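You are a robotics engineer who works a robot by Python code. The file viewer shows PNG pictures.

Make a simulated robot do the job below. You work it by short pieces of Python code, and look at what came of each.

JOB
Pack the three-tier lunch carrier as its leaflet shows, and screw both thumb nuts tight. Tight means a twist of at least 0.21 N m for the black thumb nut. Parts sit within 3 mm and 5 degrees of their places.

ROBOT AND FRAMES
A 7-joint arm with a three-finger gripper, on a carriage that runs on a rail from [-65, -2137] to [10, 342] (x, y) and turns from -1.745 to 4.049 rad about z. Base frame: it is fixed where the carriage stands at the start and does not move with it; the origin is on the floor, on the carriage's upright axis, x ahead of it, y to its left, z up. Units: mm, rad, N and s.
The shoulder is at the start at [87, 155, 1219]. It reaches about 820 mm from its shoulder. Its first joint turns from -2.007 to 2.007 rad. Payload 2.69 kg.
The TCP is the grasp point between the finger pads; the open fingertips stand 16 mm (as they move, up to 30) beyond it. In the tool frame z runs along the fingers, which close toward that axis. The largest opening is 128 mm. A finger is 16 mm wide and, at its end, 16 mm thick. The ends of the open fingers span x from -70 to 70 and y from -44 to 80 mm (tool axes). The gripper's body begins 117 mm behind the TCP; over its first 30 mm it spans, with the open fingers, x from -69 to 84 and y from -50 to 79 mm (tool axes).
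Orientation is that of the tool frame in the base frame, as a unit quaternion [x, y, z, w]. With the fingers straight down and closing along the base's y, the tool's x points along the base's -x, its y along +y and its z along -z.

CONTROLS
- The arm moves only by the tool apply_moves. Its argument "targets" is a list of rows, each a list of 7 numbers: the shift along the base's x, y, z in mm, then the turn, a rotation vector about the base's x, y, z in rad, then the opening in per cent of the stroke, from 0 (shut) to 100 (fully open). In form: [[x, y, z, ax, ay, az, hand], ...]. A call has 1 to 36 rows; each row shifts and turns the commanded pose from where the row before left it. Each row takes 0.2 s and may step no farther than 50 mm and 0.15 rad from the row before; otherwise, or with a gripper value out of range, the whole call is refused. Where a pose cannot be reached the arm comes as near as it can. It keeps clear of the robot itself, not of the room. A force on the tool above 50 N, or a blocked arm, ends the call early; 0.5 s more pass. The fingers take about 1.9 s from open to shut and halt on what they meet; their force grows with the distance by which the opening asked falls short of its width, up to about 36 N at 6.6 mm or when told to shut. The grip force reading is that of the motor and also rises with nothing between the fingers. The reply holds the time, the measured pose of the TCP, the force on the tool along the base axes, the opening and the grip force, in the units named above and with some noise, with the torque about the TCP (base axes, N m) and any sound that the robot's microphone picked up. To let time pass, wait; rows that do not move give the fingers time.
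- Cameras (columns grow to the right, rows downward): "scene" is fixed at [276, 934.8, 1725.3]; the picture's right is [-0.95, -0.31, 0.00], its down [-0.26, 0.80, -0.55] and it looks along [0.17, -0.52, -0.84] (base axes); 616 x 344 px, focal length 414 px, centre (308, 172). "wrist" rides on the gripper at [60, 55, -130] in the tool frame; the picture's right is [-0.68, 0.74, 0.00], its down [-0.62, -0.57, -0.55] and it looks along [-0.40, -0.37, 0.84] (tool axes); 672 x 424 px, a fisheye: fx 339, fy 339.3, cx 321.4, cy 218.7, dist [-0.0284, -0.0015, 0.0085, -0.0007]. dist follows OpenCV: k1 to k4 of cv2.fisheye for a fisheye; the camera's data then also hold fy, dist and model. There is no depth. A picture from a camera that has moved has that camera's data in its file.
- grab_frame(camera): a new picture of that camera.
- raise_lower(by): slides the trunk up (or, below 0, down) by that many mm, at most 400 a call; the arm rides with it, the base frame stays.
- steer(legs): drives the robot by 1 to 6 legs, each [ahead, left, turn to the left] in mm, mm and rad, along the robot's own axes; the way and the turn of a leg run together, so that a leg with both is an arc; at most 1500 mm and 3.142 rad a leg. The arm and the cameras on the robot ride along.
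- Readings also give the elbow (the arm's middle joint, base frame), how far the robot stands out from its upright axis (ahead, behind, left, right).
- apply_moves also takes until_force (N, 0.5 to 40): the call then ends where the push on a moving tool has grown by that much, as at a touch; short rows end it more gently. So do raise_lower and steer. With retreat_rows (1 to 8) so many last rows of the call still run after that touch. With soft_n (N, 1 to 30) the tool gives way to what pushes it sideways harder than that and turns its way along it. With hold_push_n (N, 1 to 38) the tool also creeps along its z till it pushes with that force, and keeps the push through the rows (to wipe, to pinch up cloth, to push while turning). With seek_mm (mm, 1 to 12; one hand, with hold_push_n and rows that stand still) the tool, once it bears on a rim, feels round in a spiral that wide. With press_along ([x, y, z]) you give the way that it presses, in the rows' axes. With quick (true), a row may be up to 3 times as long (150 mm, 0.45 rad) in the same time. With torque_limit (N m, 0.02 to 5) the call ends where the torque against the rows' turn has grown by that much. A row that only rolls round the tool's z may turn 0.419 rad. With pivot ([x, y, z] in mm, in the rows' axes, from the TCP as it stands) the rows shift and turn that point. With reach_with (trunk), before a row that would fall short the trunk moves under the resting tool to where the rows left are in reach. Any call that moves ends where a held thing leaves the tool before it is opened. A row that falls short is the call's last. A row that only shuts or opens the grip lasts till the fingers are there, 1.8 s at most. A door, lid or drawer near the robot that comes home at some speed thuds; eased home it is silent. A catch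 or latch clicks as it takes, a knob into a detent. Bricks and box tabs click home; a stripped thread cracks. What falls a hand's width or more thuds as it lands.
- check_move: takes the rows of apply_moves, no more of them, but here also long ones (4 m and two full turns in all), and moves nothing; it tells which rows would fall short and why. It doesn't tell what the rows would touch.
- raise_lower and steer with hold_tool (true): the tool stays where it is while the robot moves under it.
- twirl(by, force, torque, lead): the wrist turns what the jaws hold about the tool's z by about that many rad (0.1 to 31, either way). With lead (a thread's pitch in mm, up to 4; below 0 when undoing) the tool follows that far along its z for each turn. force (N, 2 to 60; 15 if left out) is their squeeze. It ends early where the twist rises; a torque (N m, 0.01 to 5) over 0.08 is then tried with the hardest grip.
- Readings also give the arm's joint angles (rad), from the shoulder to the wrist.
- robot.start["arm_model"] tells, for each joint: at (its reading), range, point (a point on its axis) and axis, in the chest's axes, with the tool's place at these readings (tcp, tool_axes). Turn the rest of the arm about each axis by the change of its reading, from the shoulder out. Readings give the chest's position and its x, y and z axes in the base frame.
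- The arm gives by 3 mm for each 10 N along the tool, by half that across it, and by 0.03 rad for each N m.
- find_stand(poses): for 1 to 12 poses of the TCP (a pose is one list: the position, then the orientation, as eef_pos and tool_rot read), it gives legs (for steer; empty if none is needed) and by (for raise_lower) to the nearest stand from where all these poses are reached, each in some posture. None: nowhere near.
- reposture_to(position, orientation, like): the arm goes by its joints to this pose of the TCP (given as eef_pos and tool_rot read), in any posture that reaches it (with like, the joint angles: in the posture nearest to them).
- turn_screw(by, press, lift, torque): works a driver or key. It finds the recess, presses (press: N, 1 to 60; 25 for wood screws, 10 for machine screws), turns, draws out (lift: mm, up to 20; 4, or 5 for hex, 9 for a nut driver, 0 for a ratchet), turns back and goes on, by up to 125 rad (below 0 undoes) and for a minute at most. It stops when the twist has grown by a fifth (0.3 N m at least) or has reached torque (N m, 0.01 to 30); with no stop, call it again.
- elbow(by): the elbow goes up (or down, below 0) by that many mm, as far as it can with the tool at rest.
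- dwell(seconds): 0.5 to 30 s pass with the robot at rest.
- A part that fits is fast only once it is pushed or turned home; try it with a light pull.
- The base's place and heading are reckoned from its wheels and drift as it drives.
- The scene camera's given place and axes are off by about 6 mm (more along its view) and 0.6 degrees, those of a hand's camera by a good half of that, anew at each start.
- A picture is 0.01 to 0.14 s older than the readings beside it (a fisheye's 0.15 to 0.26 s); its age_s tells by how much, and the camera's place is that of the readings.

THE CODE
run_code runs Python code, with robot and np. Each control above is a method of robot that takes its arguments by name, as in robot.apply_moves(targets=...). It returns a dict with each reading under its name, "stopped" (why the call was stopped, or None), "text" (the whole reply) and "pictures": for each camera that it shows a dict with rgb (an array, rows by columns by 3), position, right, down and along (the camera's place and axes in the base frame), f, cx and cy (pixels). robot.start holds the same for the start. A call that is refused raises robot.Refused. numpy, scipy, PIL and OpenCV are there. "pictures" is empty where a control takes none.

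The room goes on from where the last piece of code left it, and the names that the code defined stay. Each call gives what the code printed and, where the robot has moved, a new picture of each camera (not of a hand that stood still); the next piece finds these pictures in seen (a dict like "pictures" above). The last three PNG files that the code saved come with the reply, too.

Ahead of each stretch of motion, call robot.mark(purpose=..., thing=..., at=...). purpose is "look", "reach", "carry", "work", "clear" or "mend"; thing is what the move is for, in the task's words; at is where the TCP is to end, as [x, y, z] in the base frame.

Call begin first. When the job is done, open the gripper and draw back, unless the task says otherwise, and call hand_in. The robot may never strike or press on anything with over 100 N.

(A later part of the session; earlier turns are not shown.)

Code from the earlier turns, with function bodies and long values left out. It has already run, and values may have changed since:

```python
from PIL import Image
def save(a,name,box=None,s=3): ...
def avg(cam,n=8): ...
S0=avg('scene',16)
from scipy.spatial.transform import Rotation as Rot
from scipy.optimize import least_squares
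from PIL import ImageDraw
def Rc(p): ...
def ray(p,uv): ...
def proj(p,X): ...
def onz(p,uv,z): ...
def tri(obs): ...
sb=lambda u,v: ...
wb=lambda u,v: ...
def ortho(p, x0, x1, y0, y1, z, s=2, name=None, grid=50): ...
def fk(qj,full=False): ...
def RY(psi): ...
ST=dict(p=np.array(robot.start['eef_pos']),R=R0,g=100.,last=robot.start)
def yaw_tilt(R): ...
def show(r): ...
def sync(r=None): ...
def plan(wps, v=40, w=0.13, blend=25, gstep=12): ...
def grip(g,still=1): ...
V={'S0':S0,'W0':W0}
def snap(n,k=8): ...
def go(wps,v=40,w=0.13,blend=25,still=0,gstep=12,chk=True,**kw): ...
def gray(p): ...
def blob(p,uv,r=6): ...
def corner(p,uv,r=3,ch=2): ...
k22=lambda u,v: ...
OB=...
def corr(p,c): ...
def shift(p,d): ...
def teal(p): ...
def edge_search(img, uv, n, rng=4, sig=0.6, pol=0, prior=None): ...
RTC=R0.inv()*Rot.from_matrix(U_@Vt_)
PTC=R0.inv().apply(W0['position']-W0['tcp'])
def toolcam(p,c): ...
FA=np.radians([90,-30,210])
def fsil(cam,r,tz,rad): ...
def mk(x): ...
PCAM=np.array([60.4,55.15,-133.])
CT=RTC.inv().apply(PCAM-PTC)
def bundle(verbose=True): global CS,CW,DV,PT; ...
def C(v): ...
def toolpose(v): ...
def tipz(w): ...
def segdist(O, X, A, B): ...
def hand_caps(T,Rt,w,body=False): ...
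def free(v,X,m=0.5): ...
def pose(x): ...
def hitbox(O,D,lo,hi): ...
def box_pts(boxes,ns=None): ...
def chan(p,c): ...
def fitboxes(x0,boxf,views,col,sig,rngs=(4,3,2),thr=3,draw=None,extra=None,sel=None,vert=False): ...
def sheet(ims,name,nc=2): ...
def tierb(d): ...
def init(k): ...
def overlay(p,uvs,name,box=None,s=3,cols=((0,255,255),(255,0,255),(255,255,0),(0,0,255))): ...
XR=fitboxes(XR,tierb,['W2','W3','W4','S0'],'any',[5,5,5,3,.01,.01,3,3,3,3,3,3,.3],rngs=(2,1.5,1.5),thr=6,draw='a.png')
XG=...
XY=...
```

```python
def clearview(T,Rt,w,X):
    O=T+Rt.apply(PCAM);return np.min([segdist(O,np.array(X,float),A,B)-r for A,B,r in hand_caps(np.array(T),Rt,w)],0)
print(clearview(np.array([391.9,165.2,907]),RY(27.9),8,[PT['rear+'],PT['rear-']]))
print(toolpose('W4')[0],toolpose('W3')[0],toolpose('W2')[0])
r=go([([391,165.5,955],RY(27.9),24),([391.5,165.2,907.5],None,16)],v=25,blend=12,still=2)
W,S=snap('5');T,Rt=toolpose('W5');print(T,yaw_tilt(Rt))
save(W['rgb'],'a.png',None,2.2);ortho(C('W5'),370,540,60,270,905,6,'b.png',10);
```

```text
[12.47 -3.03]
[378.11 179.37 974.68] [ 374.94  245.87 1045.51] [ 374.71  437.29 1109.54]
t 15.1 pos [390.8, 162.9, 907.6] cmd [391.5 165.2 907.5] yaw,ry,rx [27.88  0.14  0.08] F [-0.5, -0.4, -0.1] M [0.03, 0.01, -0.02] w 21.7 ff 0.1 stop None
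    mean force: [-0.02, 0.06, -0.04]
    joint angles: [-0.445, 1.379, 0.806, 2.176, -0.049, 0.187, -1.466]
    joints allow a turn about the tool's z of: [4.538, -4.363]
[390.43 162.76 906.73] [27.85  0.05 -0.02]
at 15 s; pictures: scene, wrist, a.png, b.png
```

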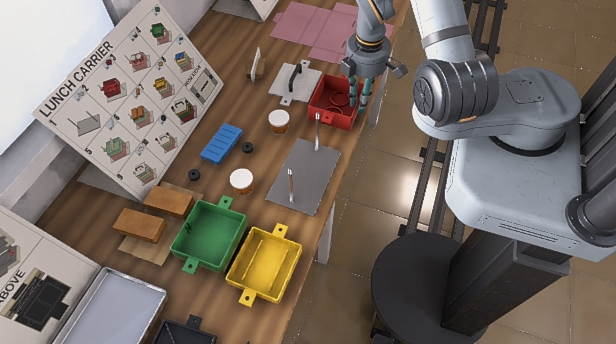

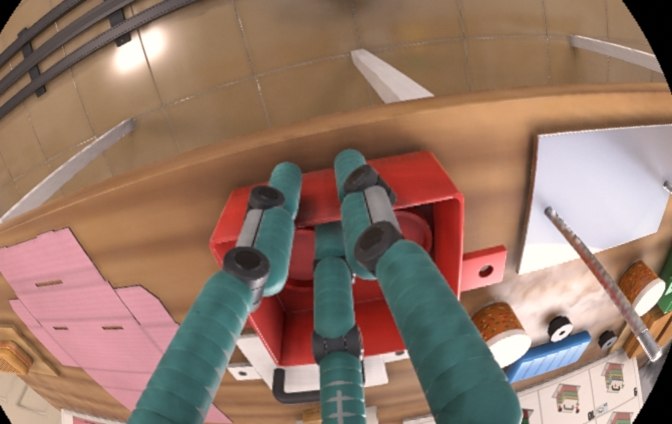

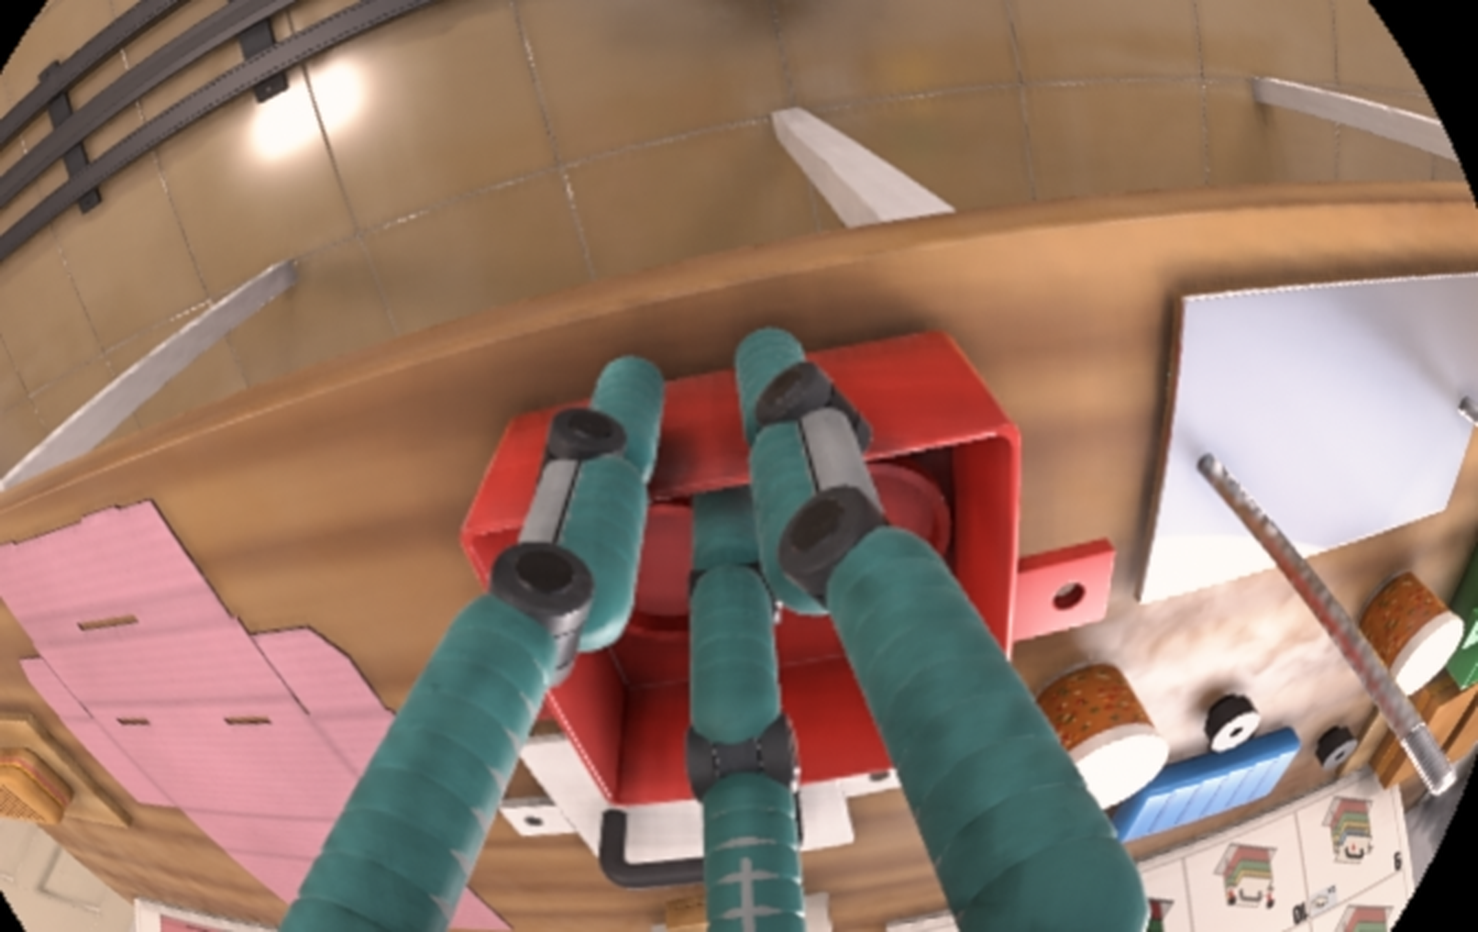

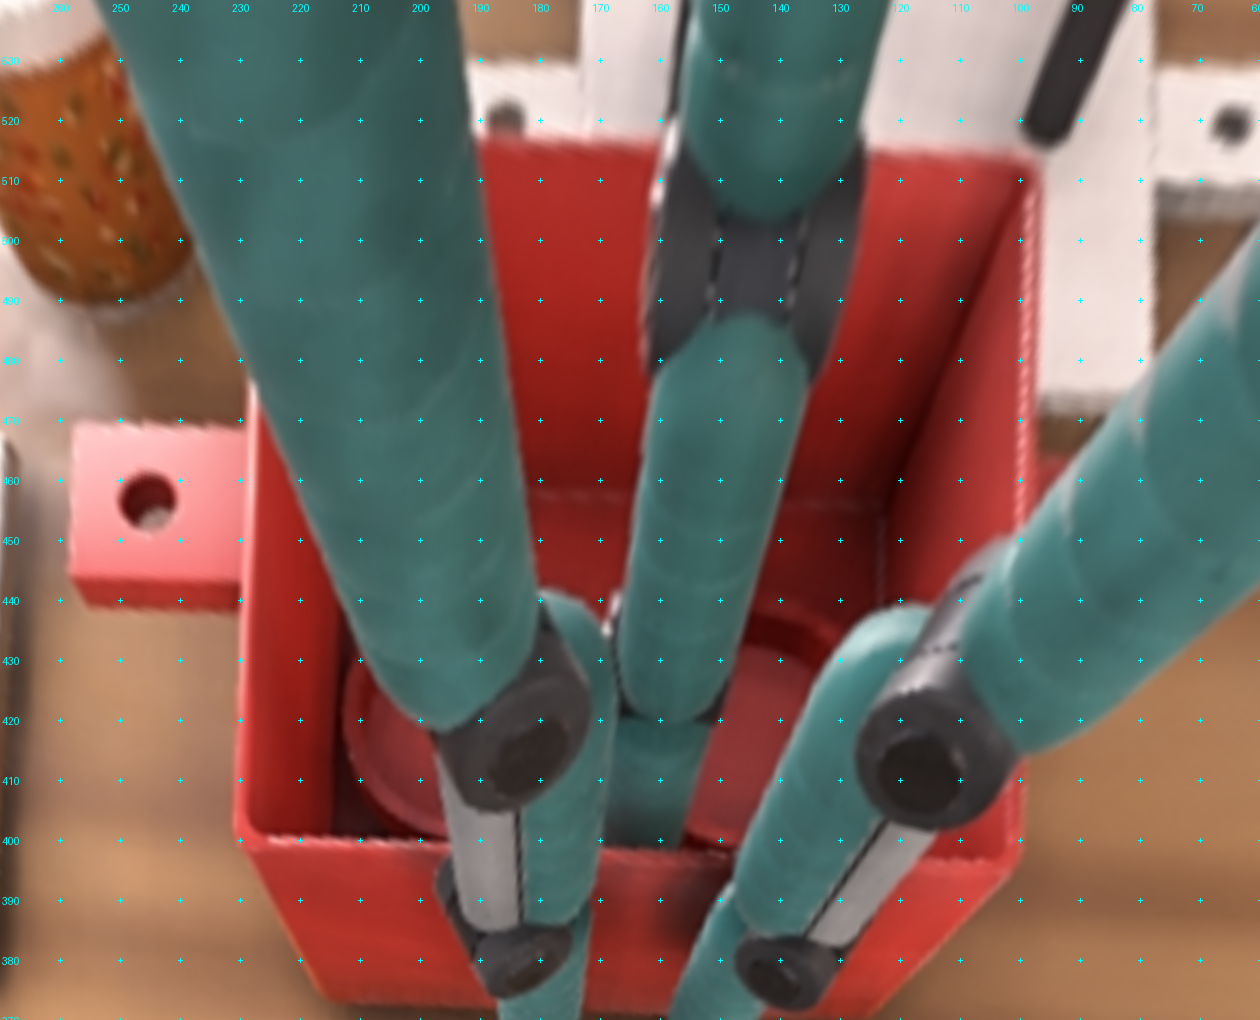

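```python
def here(v): 
    T,Rt=toolpose(v);ST['p']=T.copy();return T,Rt
here('W5')
r=go([([391.9,165.0,906.7],None,14)])
r=grip(0,2)
W,S=snap('6');T,Rt=toolpose('W6');print(T,yaw_tilt(Rt))
for k,uv in {'pl_near-':(1185,297),'pl_far-':(1141,602),'pl_far+':(1445,510),'rod-b':(1208,464),'rod-t':(1441,783),'nut1':(1236,731),'nut2':(1341,750),'lid-':(534,821),'lid+':(879,776),'pkA':(152,500),'rear+':(1069,595)}.items():
    uv=k22(*uv)
    if k[:2]=='pl': uv=corner(V['W5'],uv)
    OB.append(['W5',k,uv])
bundle()
ortho(C('W6'),370,540,60,270,905,6,'b.png',10);
```

```text
t 15.8 pos [392.6, 164.2, 908.1] cmd [391.9 165.  906.7] yaw,ry,rx [27.88  0.14  0.08] F [-0.4, 0.1, -0.2] M [-0.04, 0.02, -0.02] w 17.9 ff 0.1 stop None
    joint angles: [-0.449, 1.375, 0.806, 2.175, -0.051, 0.187, -1.457]
    joints allow a turn about the tool's z of: [4.538, -4.538]
t 17.2 pos [392.7, 164.2, 908.1] cmd [391.9 165.  906.7] yaw,ry,rx [28.02  0.03  0.11] F [0.1, 0.1, -0.5] M [0.01, -0.09, 0.05] w 7.8 ff 35.6 stop None
    mean force: [0.25, 0.12, 0.13]
    joint angles: [-0.449, 1.375, 0.806, 2.176, -0.04, 0.183, -1.468]
    joints allow a turn about the tool's z of: [4.538, -4.538]
[392.52 162.9  907.38] [27.83  0.01  0.01]
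CW [ 0.54  0.55 -3.95  0.29  0.07  0.11] [0.05 0.05 0.05 0.1  0.09 0.12] CS [-4.52 -4.77 15.58  0.18 -0.1  -0.31] drift [ 0.7  -0.78  0.1 ] rms 0.810932145611994
{'W0': array([-0.01,  0.07,  0.04, -0.  , -0.  , -0.  ]), 'W2': array([ 0.13, -0.02, -0.14,  0.  , -0.  , -0.  ]), 'W3': array([ 0.04, -0.1 ,  0.05, -0.  ,  0.03, -0.03]), 'W4': array([ 0.15, -0.04,  0.69,  0.04,  0.02, -0.  ]), 'W5': array([-0.46,  0.08, -0.39, -0.02, -0.06,  0.04])}
cup1 [576.81 278.39 893.95] [1.88 1.13 2.04]
cup2 [594.91 480.4  894.72] [1.62 1.17 1.56]
gear+ [611.87 709.6  890.99] [1.59 1.27 1.06]
gear- [606.26 545.95 891.  ] [1.27 1.01 1.05]
lid+ [593.49 185.88 856.87] [1.11 0.86 1.06]
lid- [592.42  22.09 856.86] [1.17 1.06 1.06]
nut1 [630.1  371.93 868.99] [1.15 0.95 1.05]
nut2 [721.14 489.97 869.44] [1.47 1.19 1.22]
pkA [381.77 -60.89 851.42] [0.93 2.01 1.75]
pkB [741.22 -67.49 851.44] [2.28 2.03 1.74]
pl_far+ [532.63 496.39 859.34] [1.12 1.02 0.84]
pl_far- [519.63 298.23 859.45] [0.9  0.72 0.83]
pl_near+ [409.2  503.35 859.31] [0.92 0.78 0.82]
pl_near- [398.07 305.16 859.32] [0.64 0.58 0.82]
rear+ [456.73 245.29 904.31] [0.71 0.6  0.81]
rear- [450.95  81.62 904.31] [1.11 0.81 0.83]
rod+b [470.39 482.82 859.39] [1.01 0.81 0.84]
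rod+t [470.44 482.73 997.15] [1.   0.77 0.67]
rod-b [461.35 319.28 859.4 ] [0.74 0.67 0.83]
rod-t [461.39 319.19 997.15] [0.72 0.62 0.66]
year+ [477.02 730.12 877.32] [1.48 1.17 1.02]
year- [466.32 566.7  877.31] [1.11 0.86 1.01]
at 17 s; pictures: scene, wrist, b.png
```

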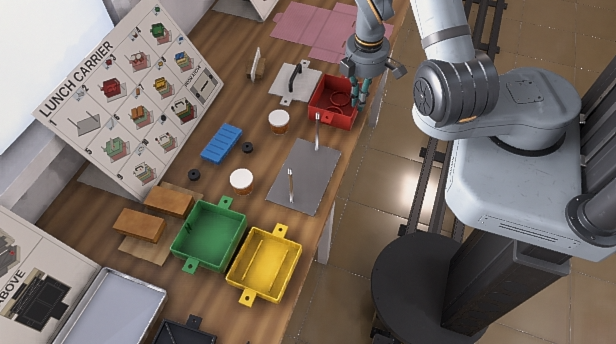

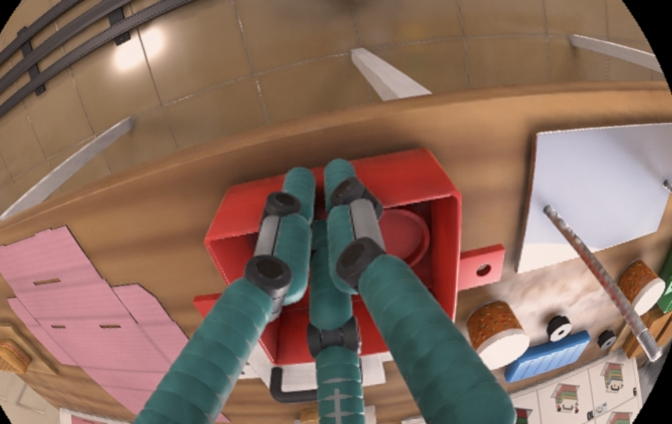

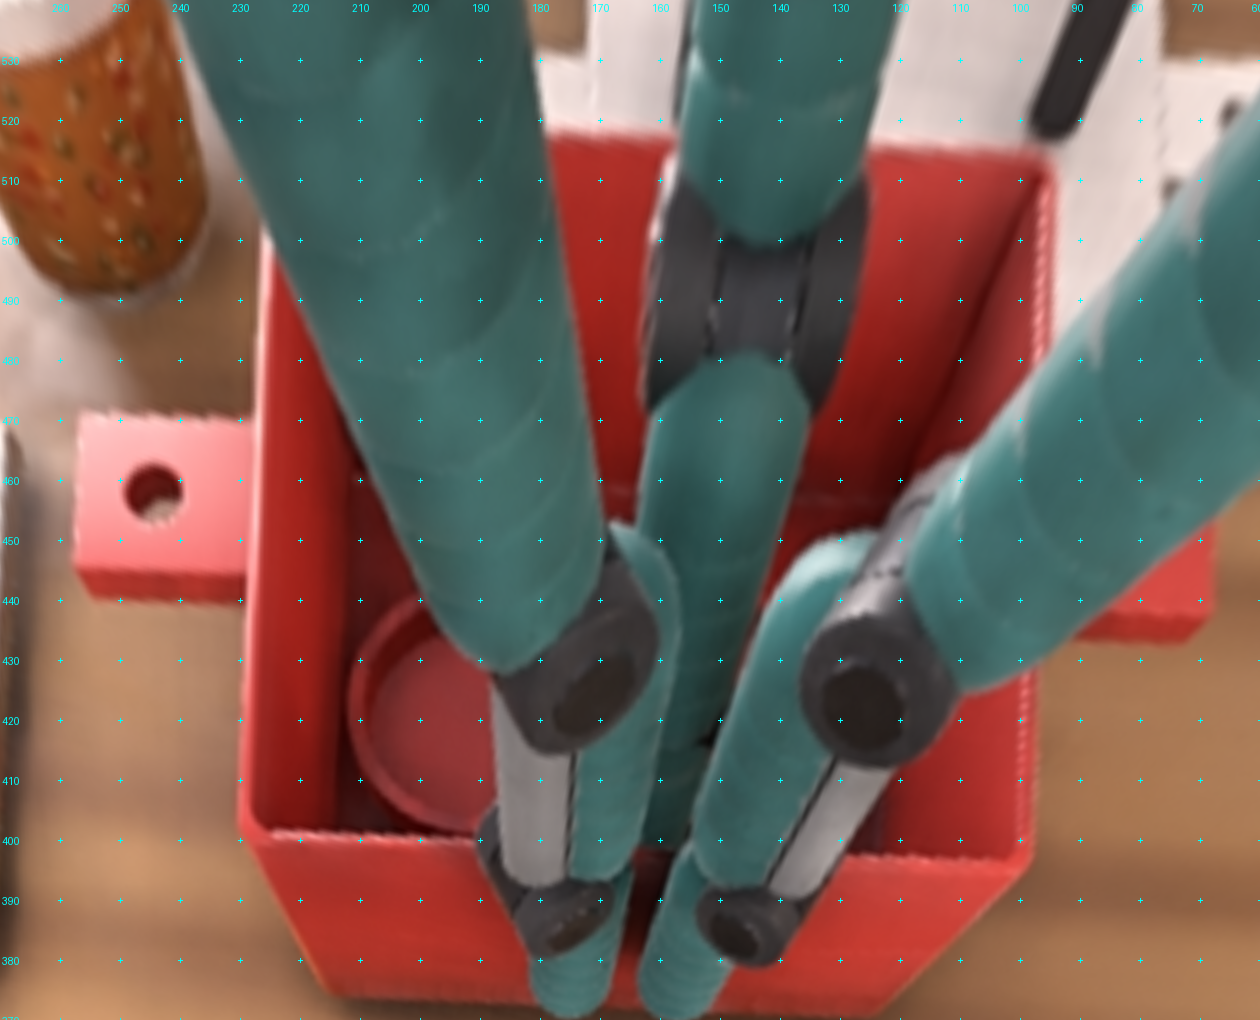

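```python
robot.mark(purpose='carry',thing='red tier',at=[404.6,403,913])
ST['p']=np.array([392.5,164.3,907.6])
r=go([([392.5,166,1072],None,None),([404.6,403.2,1072],RY(26.8),None),([404.6,403.2,1016],None,None)],v=32,blend=40,still=3)
W,S=snap('7');T,Rt=toolpose('W7');print(T,yaw_tilt(Rt))
save(W['rgb'],'a.png',None,2.2);save(S['rgb'],'b.png',(250,70,390,230),7)
```

```text
t 20.1 pos [400.4, 324.2, 1072.1] cmd [ 400.4  324.2 1072.1] yaw,ry,rx [27.29  0.03  0.11] F [1.1, 0.4, 0.1] M [0.02, 0.02, 0.02] w 2.6 ff 36.4 stop stopped in row 12: the held thing left the tool; the commanded pose is now the measured one
    joint angles: [-0.684, 1.185, 0.126, 2.386, -0.185, 0.731, -1.171]
    joints allow a turn about the tool's z of: [4.189, -1.92]
    stopped in row 12: the held thing left the tool; the commanded pose is now the measured one
[ 398.62  324.63 1070.4 ] [27.21  0.    0.27]
at 20 s; pictures: scene, wrist, a.png, b.png
```

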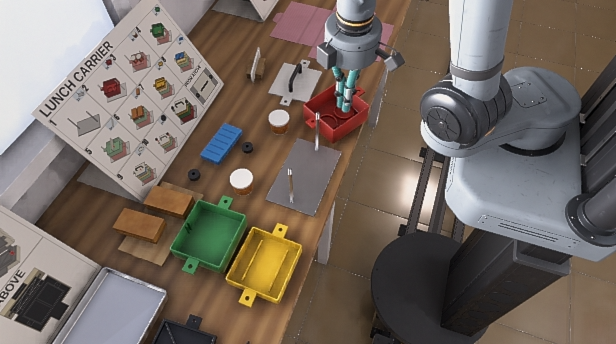

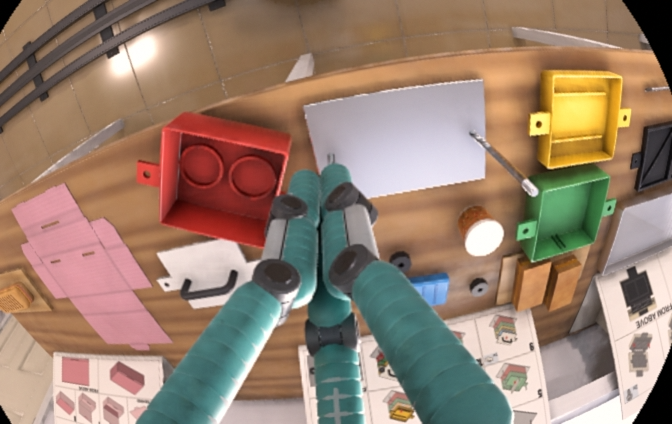

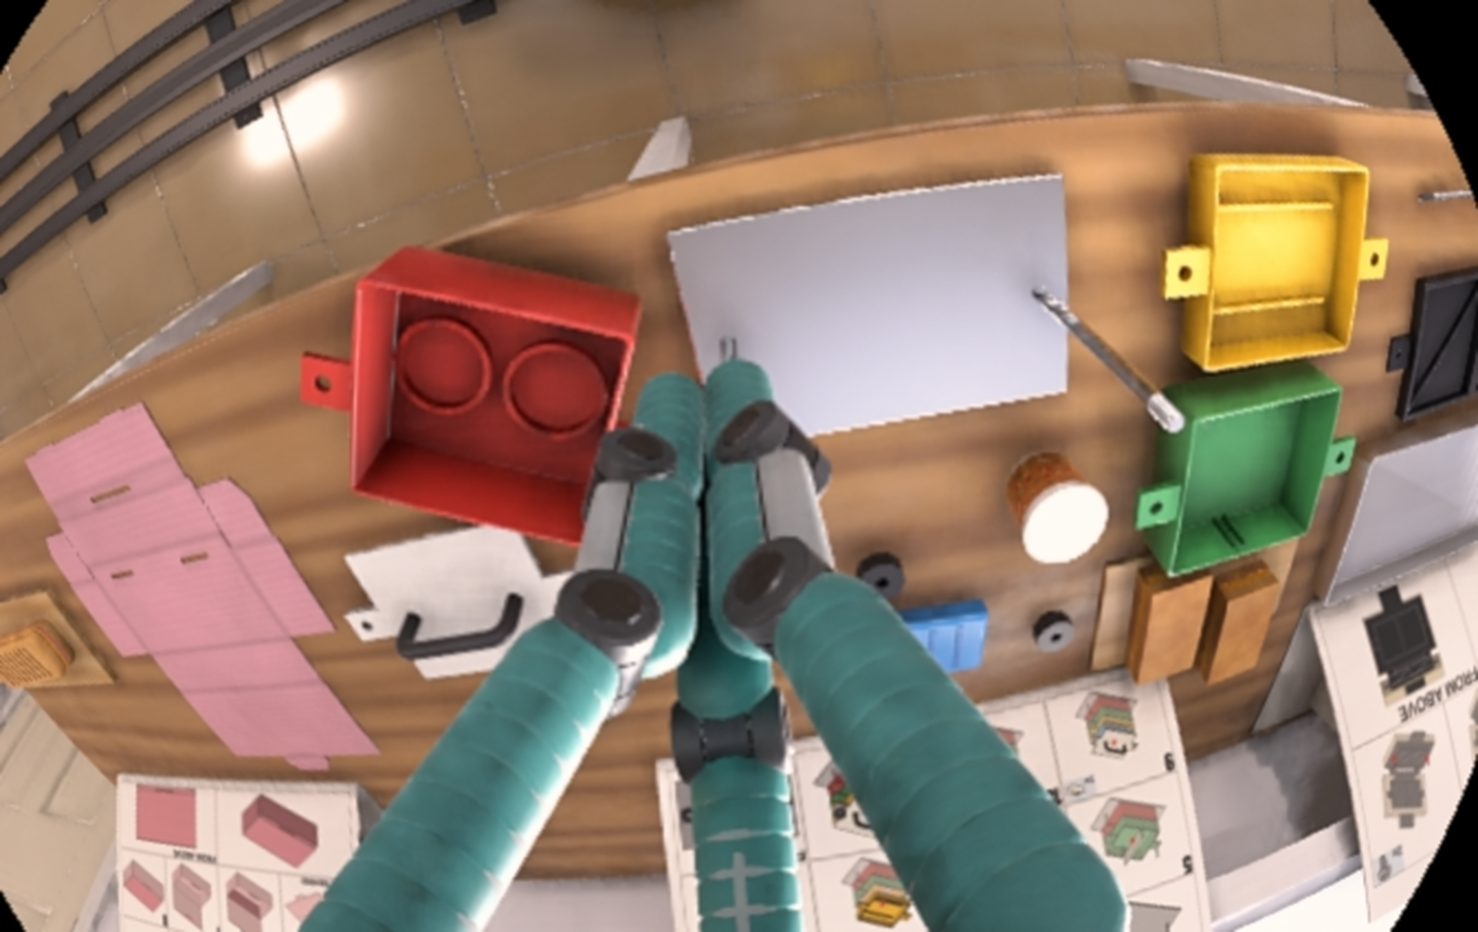

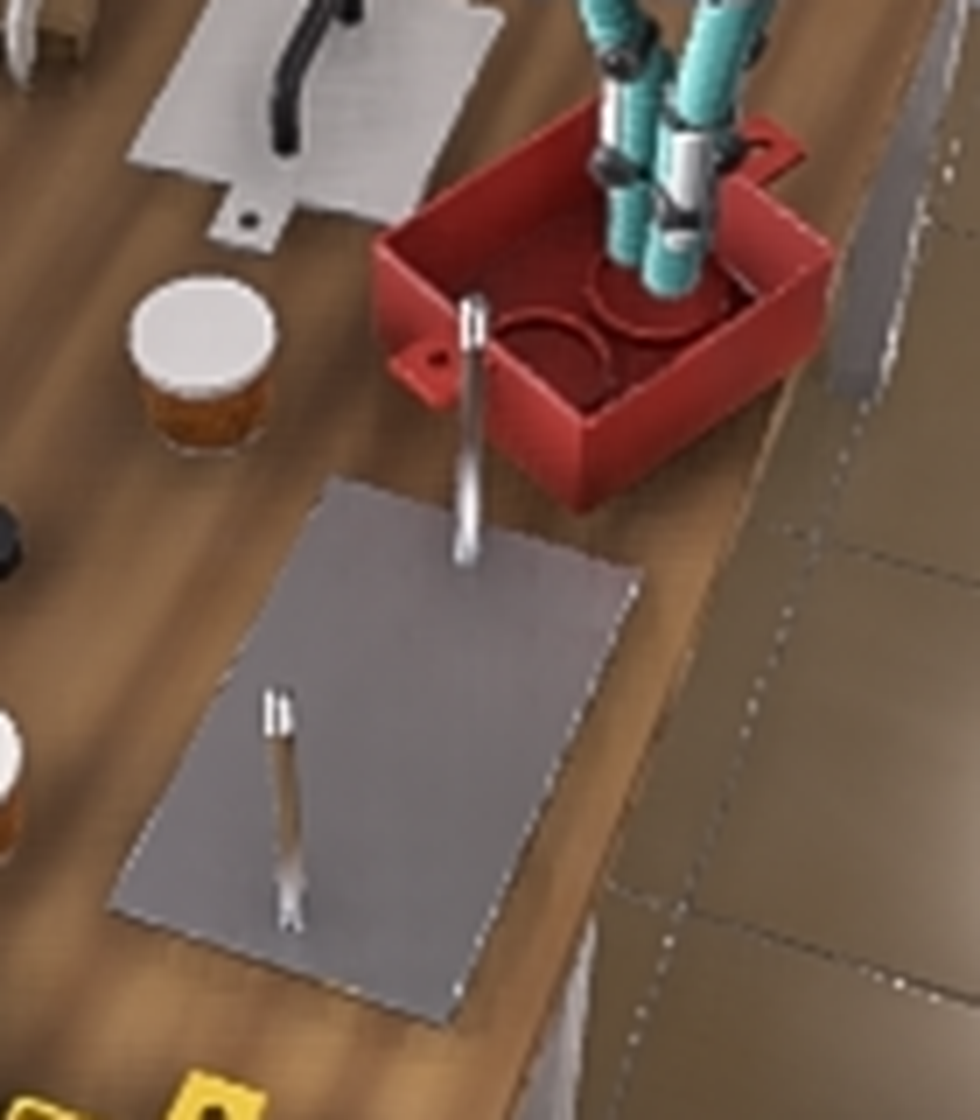

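```python
print(r['text'])
d=np.abs(V['S7']['rgb']/V['S7']['rgb'][150:300,100:300].mean()-S0['rgb']/S0['rgb'][150:300,100:300].mean()).max(2)*600
save(np.clip(d,0,255),'a.png',(100,30,400,320),3.5)
ortho(C('W7'),330,660,50,330,905,4,'b.png',10);
ortho(C('S7'),330,660,50,330,905,4,'c.png',10);
for k in('rod+b','rod+t','pl_near-','pl_near+','pl_far+','lid-','year-'):print(k,(proj(C('W7'),PT[k])+.5)*2.2)
```

```text
time_s: 20.1
eef_pos: [400.4, 324.2, 1072.1]
tool_rot: [-0.236, 0.972, 0.001, 0.0]
contact_force: [1.1, 0.4, 0.1]
moment: [0.02, 0.02, 0.02]
gripper_width: 2.6
finger_force: 36.4
joint angles: [-0.684, 1.185, 0.126, 2.386, -0.185, 0.731, -1.171]
elbow: [254.8, 402.5, 1518.0]
joints allow a turn about the tool's z of: [4.189, -1.92]
trunk travel left (down, up): [-856.0, 134.0]
robot x, y, heading: [13.0, 343.1, -0.005]
stands out: [457.0, 219.0, 256.0, 2689.0]
chest position: [9.9, 339.3, 1238.5]
chest axes: [[1.0, -0.0031, -0.0002], [0.0031, 1.0, 0.0005], [0.0001, -0.0005, 1.0]]
stopped in row 12: the held thing left the tool; the commanded pose is now the measured one
rod+b [1036.88  295.28]
rod+t [1173.35  423.42]
pl_near- [664.46 237.33]
pl_near+ [1060.02  176.33]
pl_far+ [1064.86  393.84]
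lid- [366.61 630.82]
year- [1183.85  274.28]
at 20 s; pictures: a.png, b.png, c.png
```

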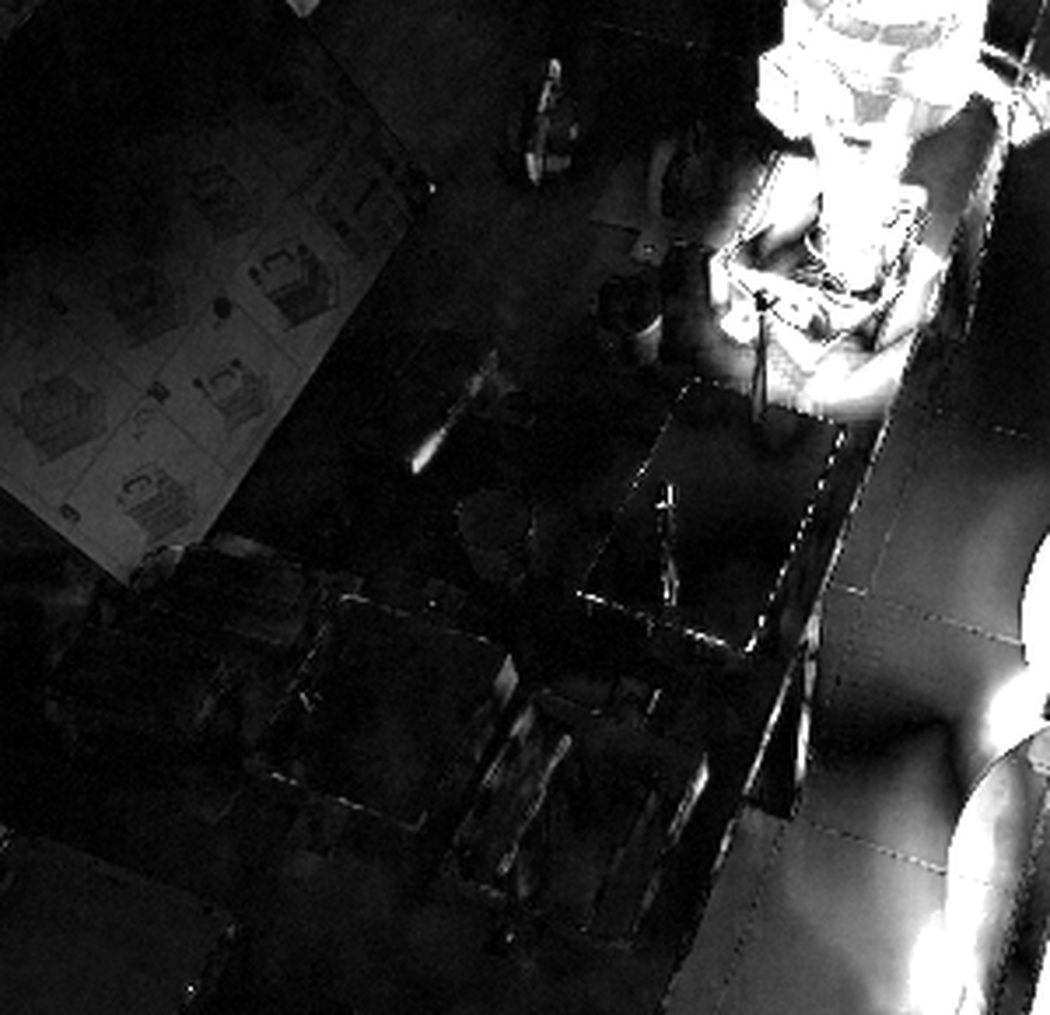

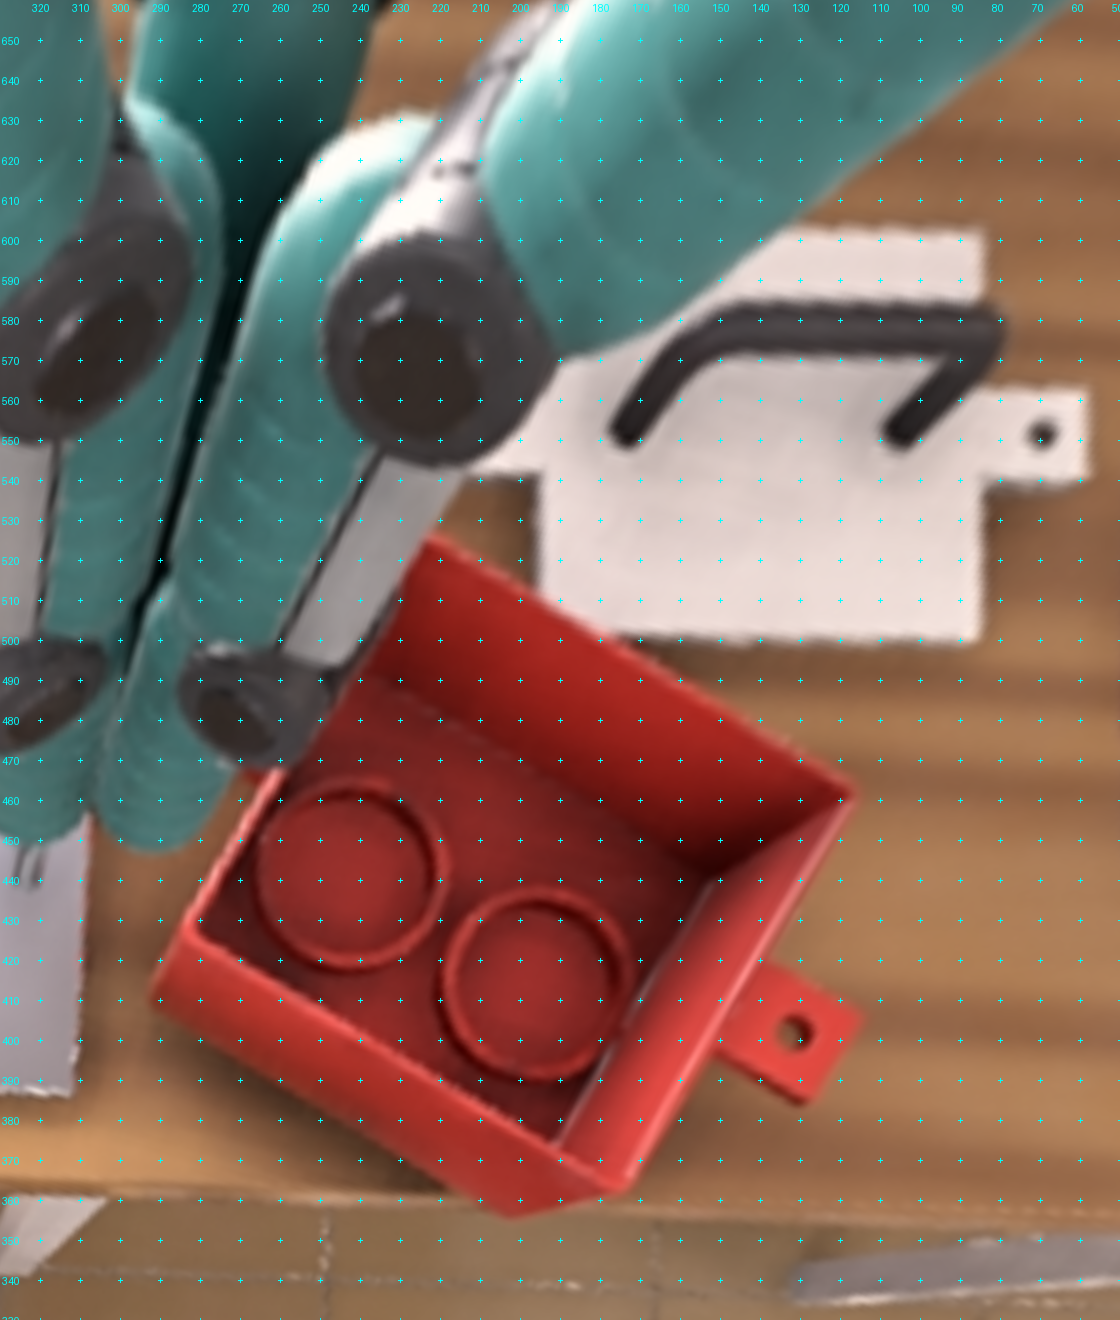

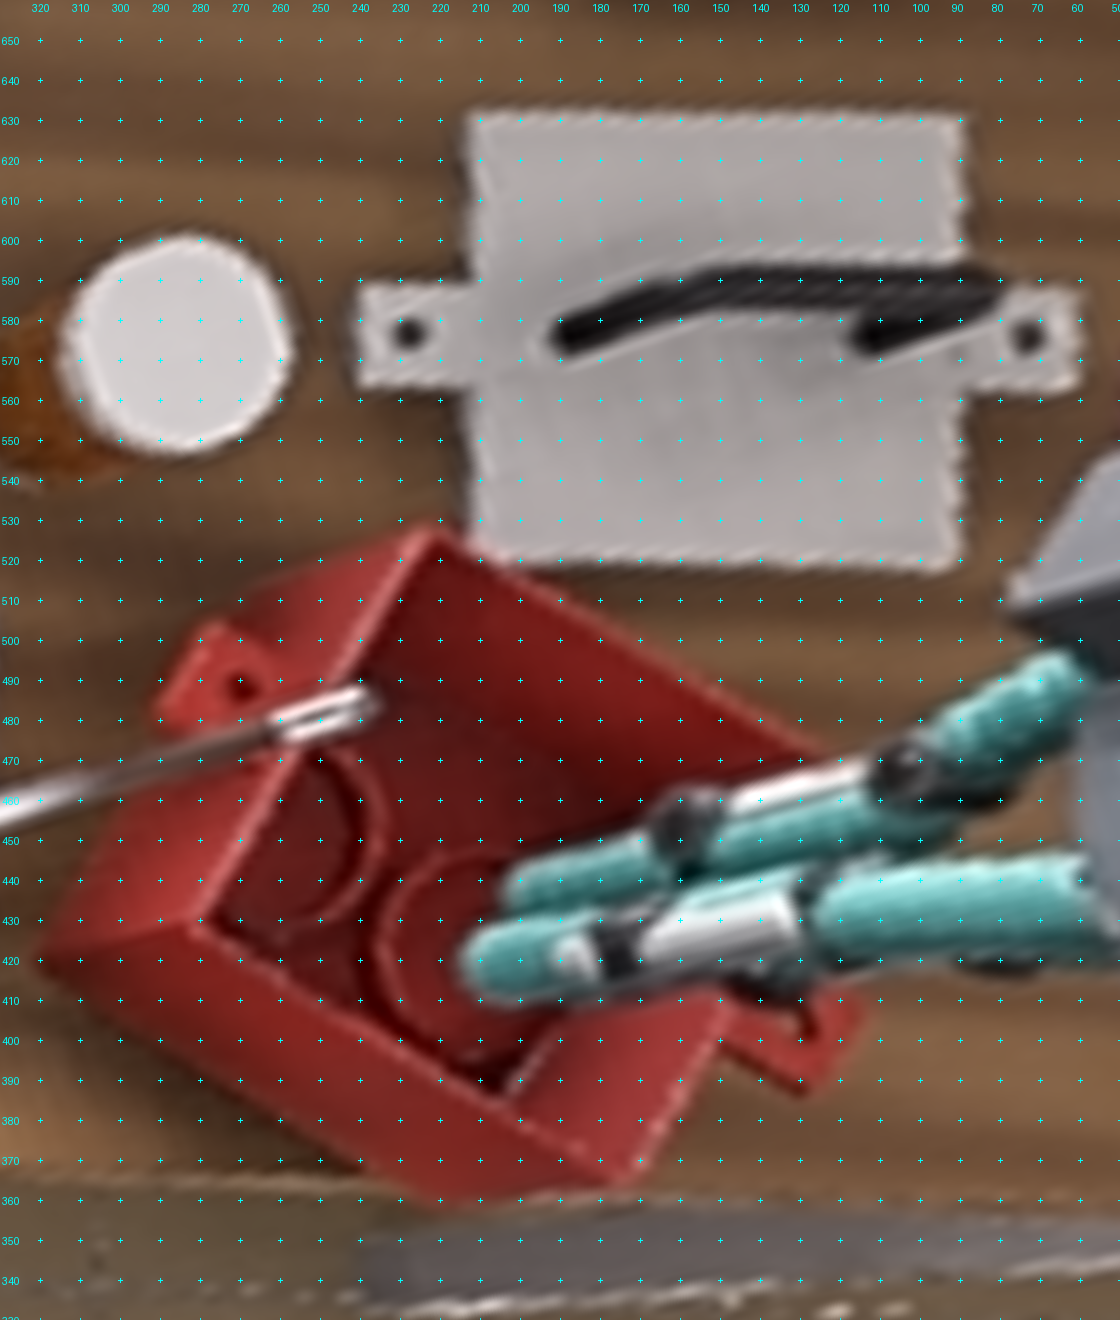

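```python
TD=[119.7,129.7,3,51,27,95,3]
FIX=[.05]*7
XR=fitboxes([445,200.5,904.3,-31.7,0,0]+TD,tierb,['W7','S7'],'any',[5,5,.3,3,.01,.01]+FIX,rngs=(4,2,1.5),thr=5,draw='a.png')
def cornergrip(sx,sy,Wi=115.2,Li=125.2,bias=0.5):
    a,b=Wi/2-8,Li/2-8;al=np.arctan((a/b-.866025)/.5)+np.radians(bias);s=2*a/np.sin(al+np.pi/3)
    A=np.array([-a,-b]);F=np.array([A,A+s*np.array([np.sin(al),np.cos(al)]),A+s*np.array([np.sin(al+np.pi/3),np.cos(al+np.pi/3)])])*[sx,sy]
    c=F.mean(0);d=F[2]-c;return c,np.degrees(np.arctan2(d[1],d[0])),2*(s/3**.5-8),F
for sx in(1,-1):
  for sy in(1,-1):
    c,ang,w,F=cornergrip(sx,sy)
    for k in range(3):
        psi=(ang-330+120*k+180)%360-180
        print(sx,sy,c,round(psi,1),round(w,1),clearview(np.r_[c,3+2],RY(psi),w,[[0,81.8,0],[0,-81.8,0],[0,81.8,-40],[0,-81.8,-40],[0,81.8,-150],[0,-81.8,-150]]))
```

```text
fit [443.37 202.05 904.21 -30.61   0.     0.   119.7  129.68   2.99  47.04  26.99  95.01   2.99] 
 sd [0.12 0.24 0.28 0.09 0.01 0.01 0.05 0.06 0.05 0.42 0.05 0.05 0.05] n [151, 157] med 0.3189926359978663
1 1 [-13.14  -3.2 ] 24.7 110.0 [-10.46   9.64  -9.42  10.26  -3.45  14.74]
1 1 [-13.14  -3.2 ] 144.7 110.0 [25.73 42.95 31.04 43.58 35.73 44.41]
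1 1 [-13.14  -3.2 ] -95.3 110.0 [34.54  2.34 42.03  7.4  51.65 13.4 ]
1 -1 [-13.14   3.2 ] 35.3 110.0 [-5.32 -0.59 -1.83 -0.6  -1.11  9.9 ]
1 -1 [-13.14   3.2 ] 155.3 110.0 [21.98 33.57 28.02 36.35 32.14 40.37]
1 -1 [-13.14   3.2 ] -84.7 110.0 [44.88  4.75 51.5   9.28 51.02 17.93]
-1 1 [13.14 -3.2 ] -144.7 110.0 [-0.59 -5.32 -0.6  -1.83  9.9  -1.11]
-1 1 [13.14 -3.2 ] -24.7 110.0 [33.57 21.98 36.35 28.02 40.37 32.14]
-1 1 [13.14 -3.2 ] 95.3 110.0 [ 4.75 44.88  9.28 51.5  17.93 51.02]
-1 -1 [13.14  3.2 ] -155.3 110.0 [  9.64 -10.46  10.26  -9.42  14.74  -3.45]
-1 -1 [13.14  3.2 ] -35.3 110.0 [42.95 25.73 43.58 31.04 44.41 35.73]
-1 -1 [13.14  3.2 ] 84.7 110.0 [ 2.34 34.54  7.4  42.03 13.4  51.65]
at 20 s; pictures: a.png
```

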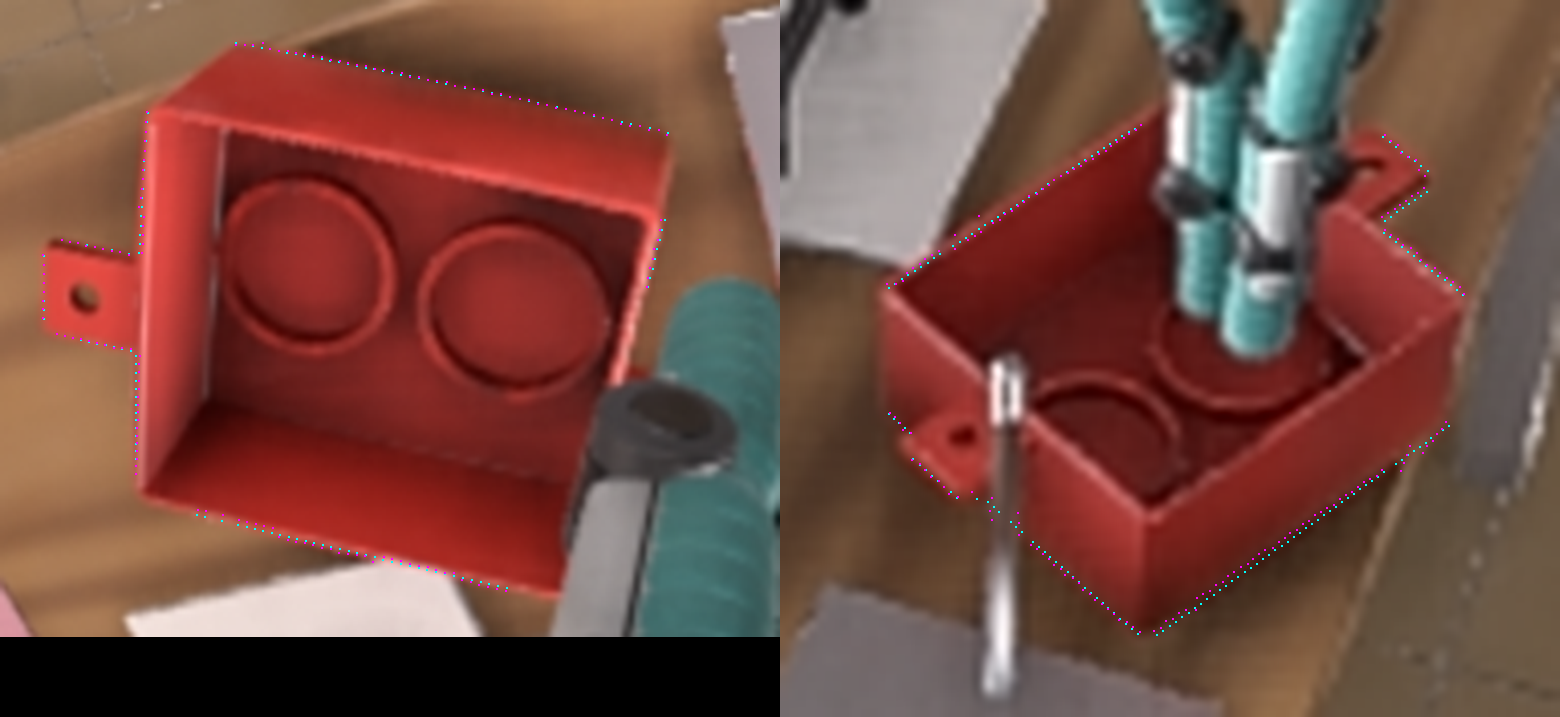

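```python
cg,ang,wg,Fg=cornergrip(-1,-1)
def rz(a,v): return Rot.from_euler('z',a,degrees=True).apply(np.r_[v,0][:3])
tg=np.array([444,201.5,0])+rz(-31,cg)
robot.mark(purpose='mend',thing='red tier',at=[tg[0],tg[1],910])
r=go([([445,222,1040],RY(-40),50),([tg[0],tg[1],950],RY(-66.3),76)],w=0.145,blend=40,still=3)
W,S=snap('8');T,Rt=toolpose('W8');print(T,yaw_tilt(Rt))
save(W['rgb'],'a.png',None,2.2)
XR=fitboxes([444,201.5,904.3,-31,0,0]+TD,tierb,['W8'],'any',[5,5,1,3,.2,.2]+FIX,rngs=(6,3,2),thr=5,draw='b.png')
```

```text
t 23.6 pos [458.2, 195.4, 947.7] cmd [456.91 197.47 950.  ] yaw,ry,rx [-66.33   0.16  -0.03] F [-0.5, -0.7, 0.7] M [-0.01, 0.01, -0.02] w 97.2 ff 0.1 stop None
    mean force: [-0.16, -0.41, -0.18]
    joint angles: [-0.559, 1.281, 0.726, 2.018, -0.12, 0.463, 0.319]
    joints allow a turn about the tool's z of: [2.793, -3.491]
[458.9  196.31 947.13] [-66.36   0.11   0.09]
fit [445.89 201.74 902.51 -30.63   0.84  -0.22 122.74 129.69   2.96  51.    27.01  95.01   3.  ] 
 sd [0.16 0.21 0.22 0.09 0.3  0.27 0.32 0.05 0.1  0.05 0.05 0.05 0.05] n [120] med 0.2295915579506912
at 24 s; pictures: scene, wrist, a.png, b.png
```

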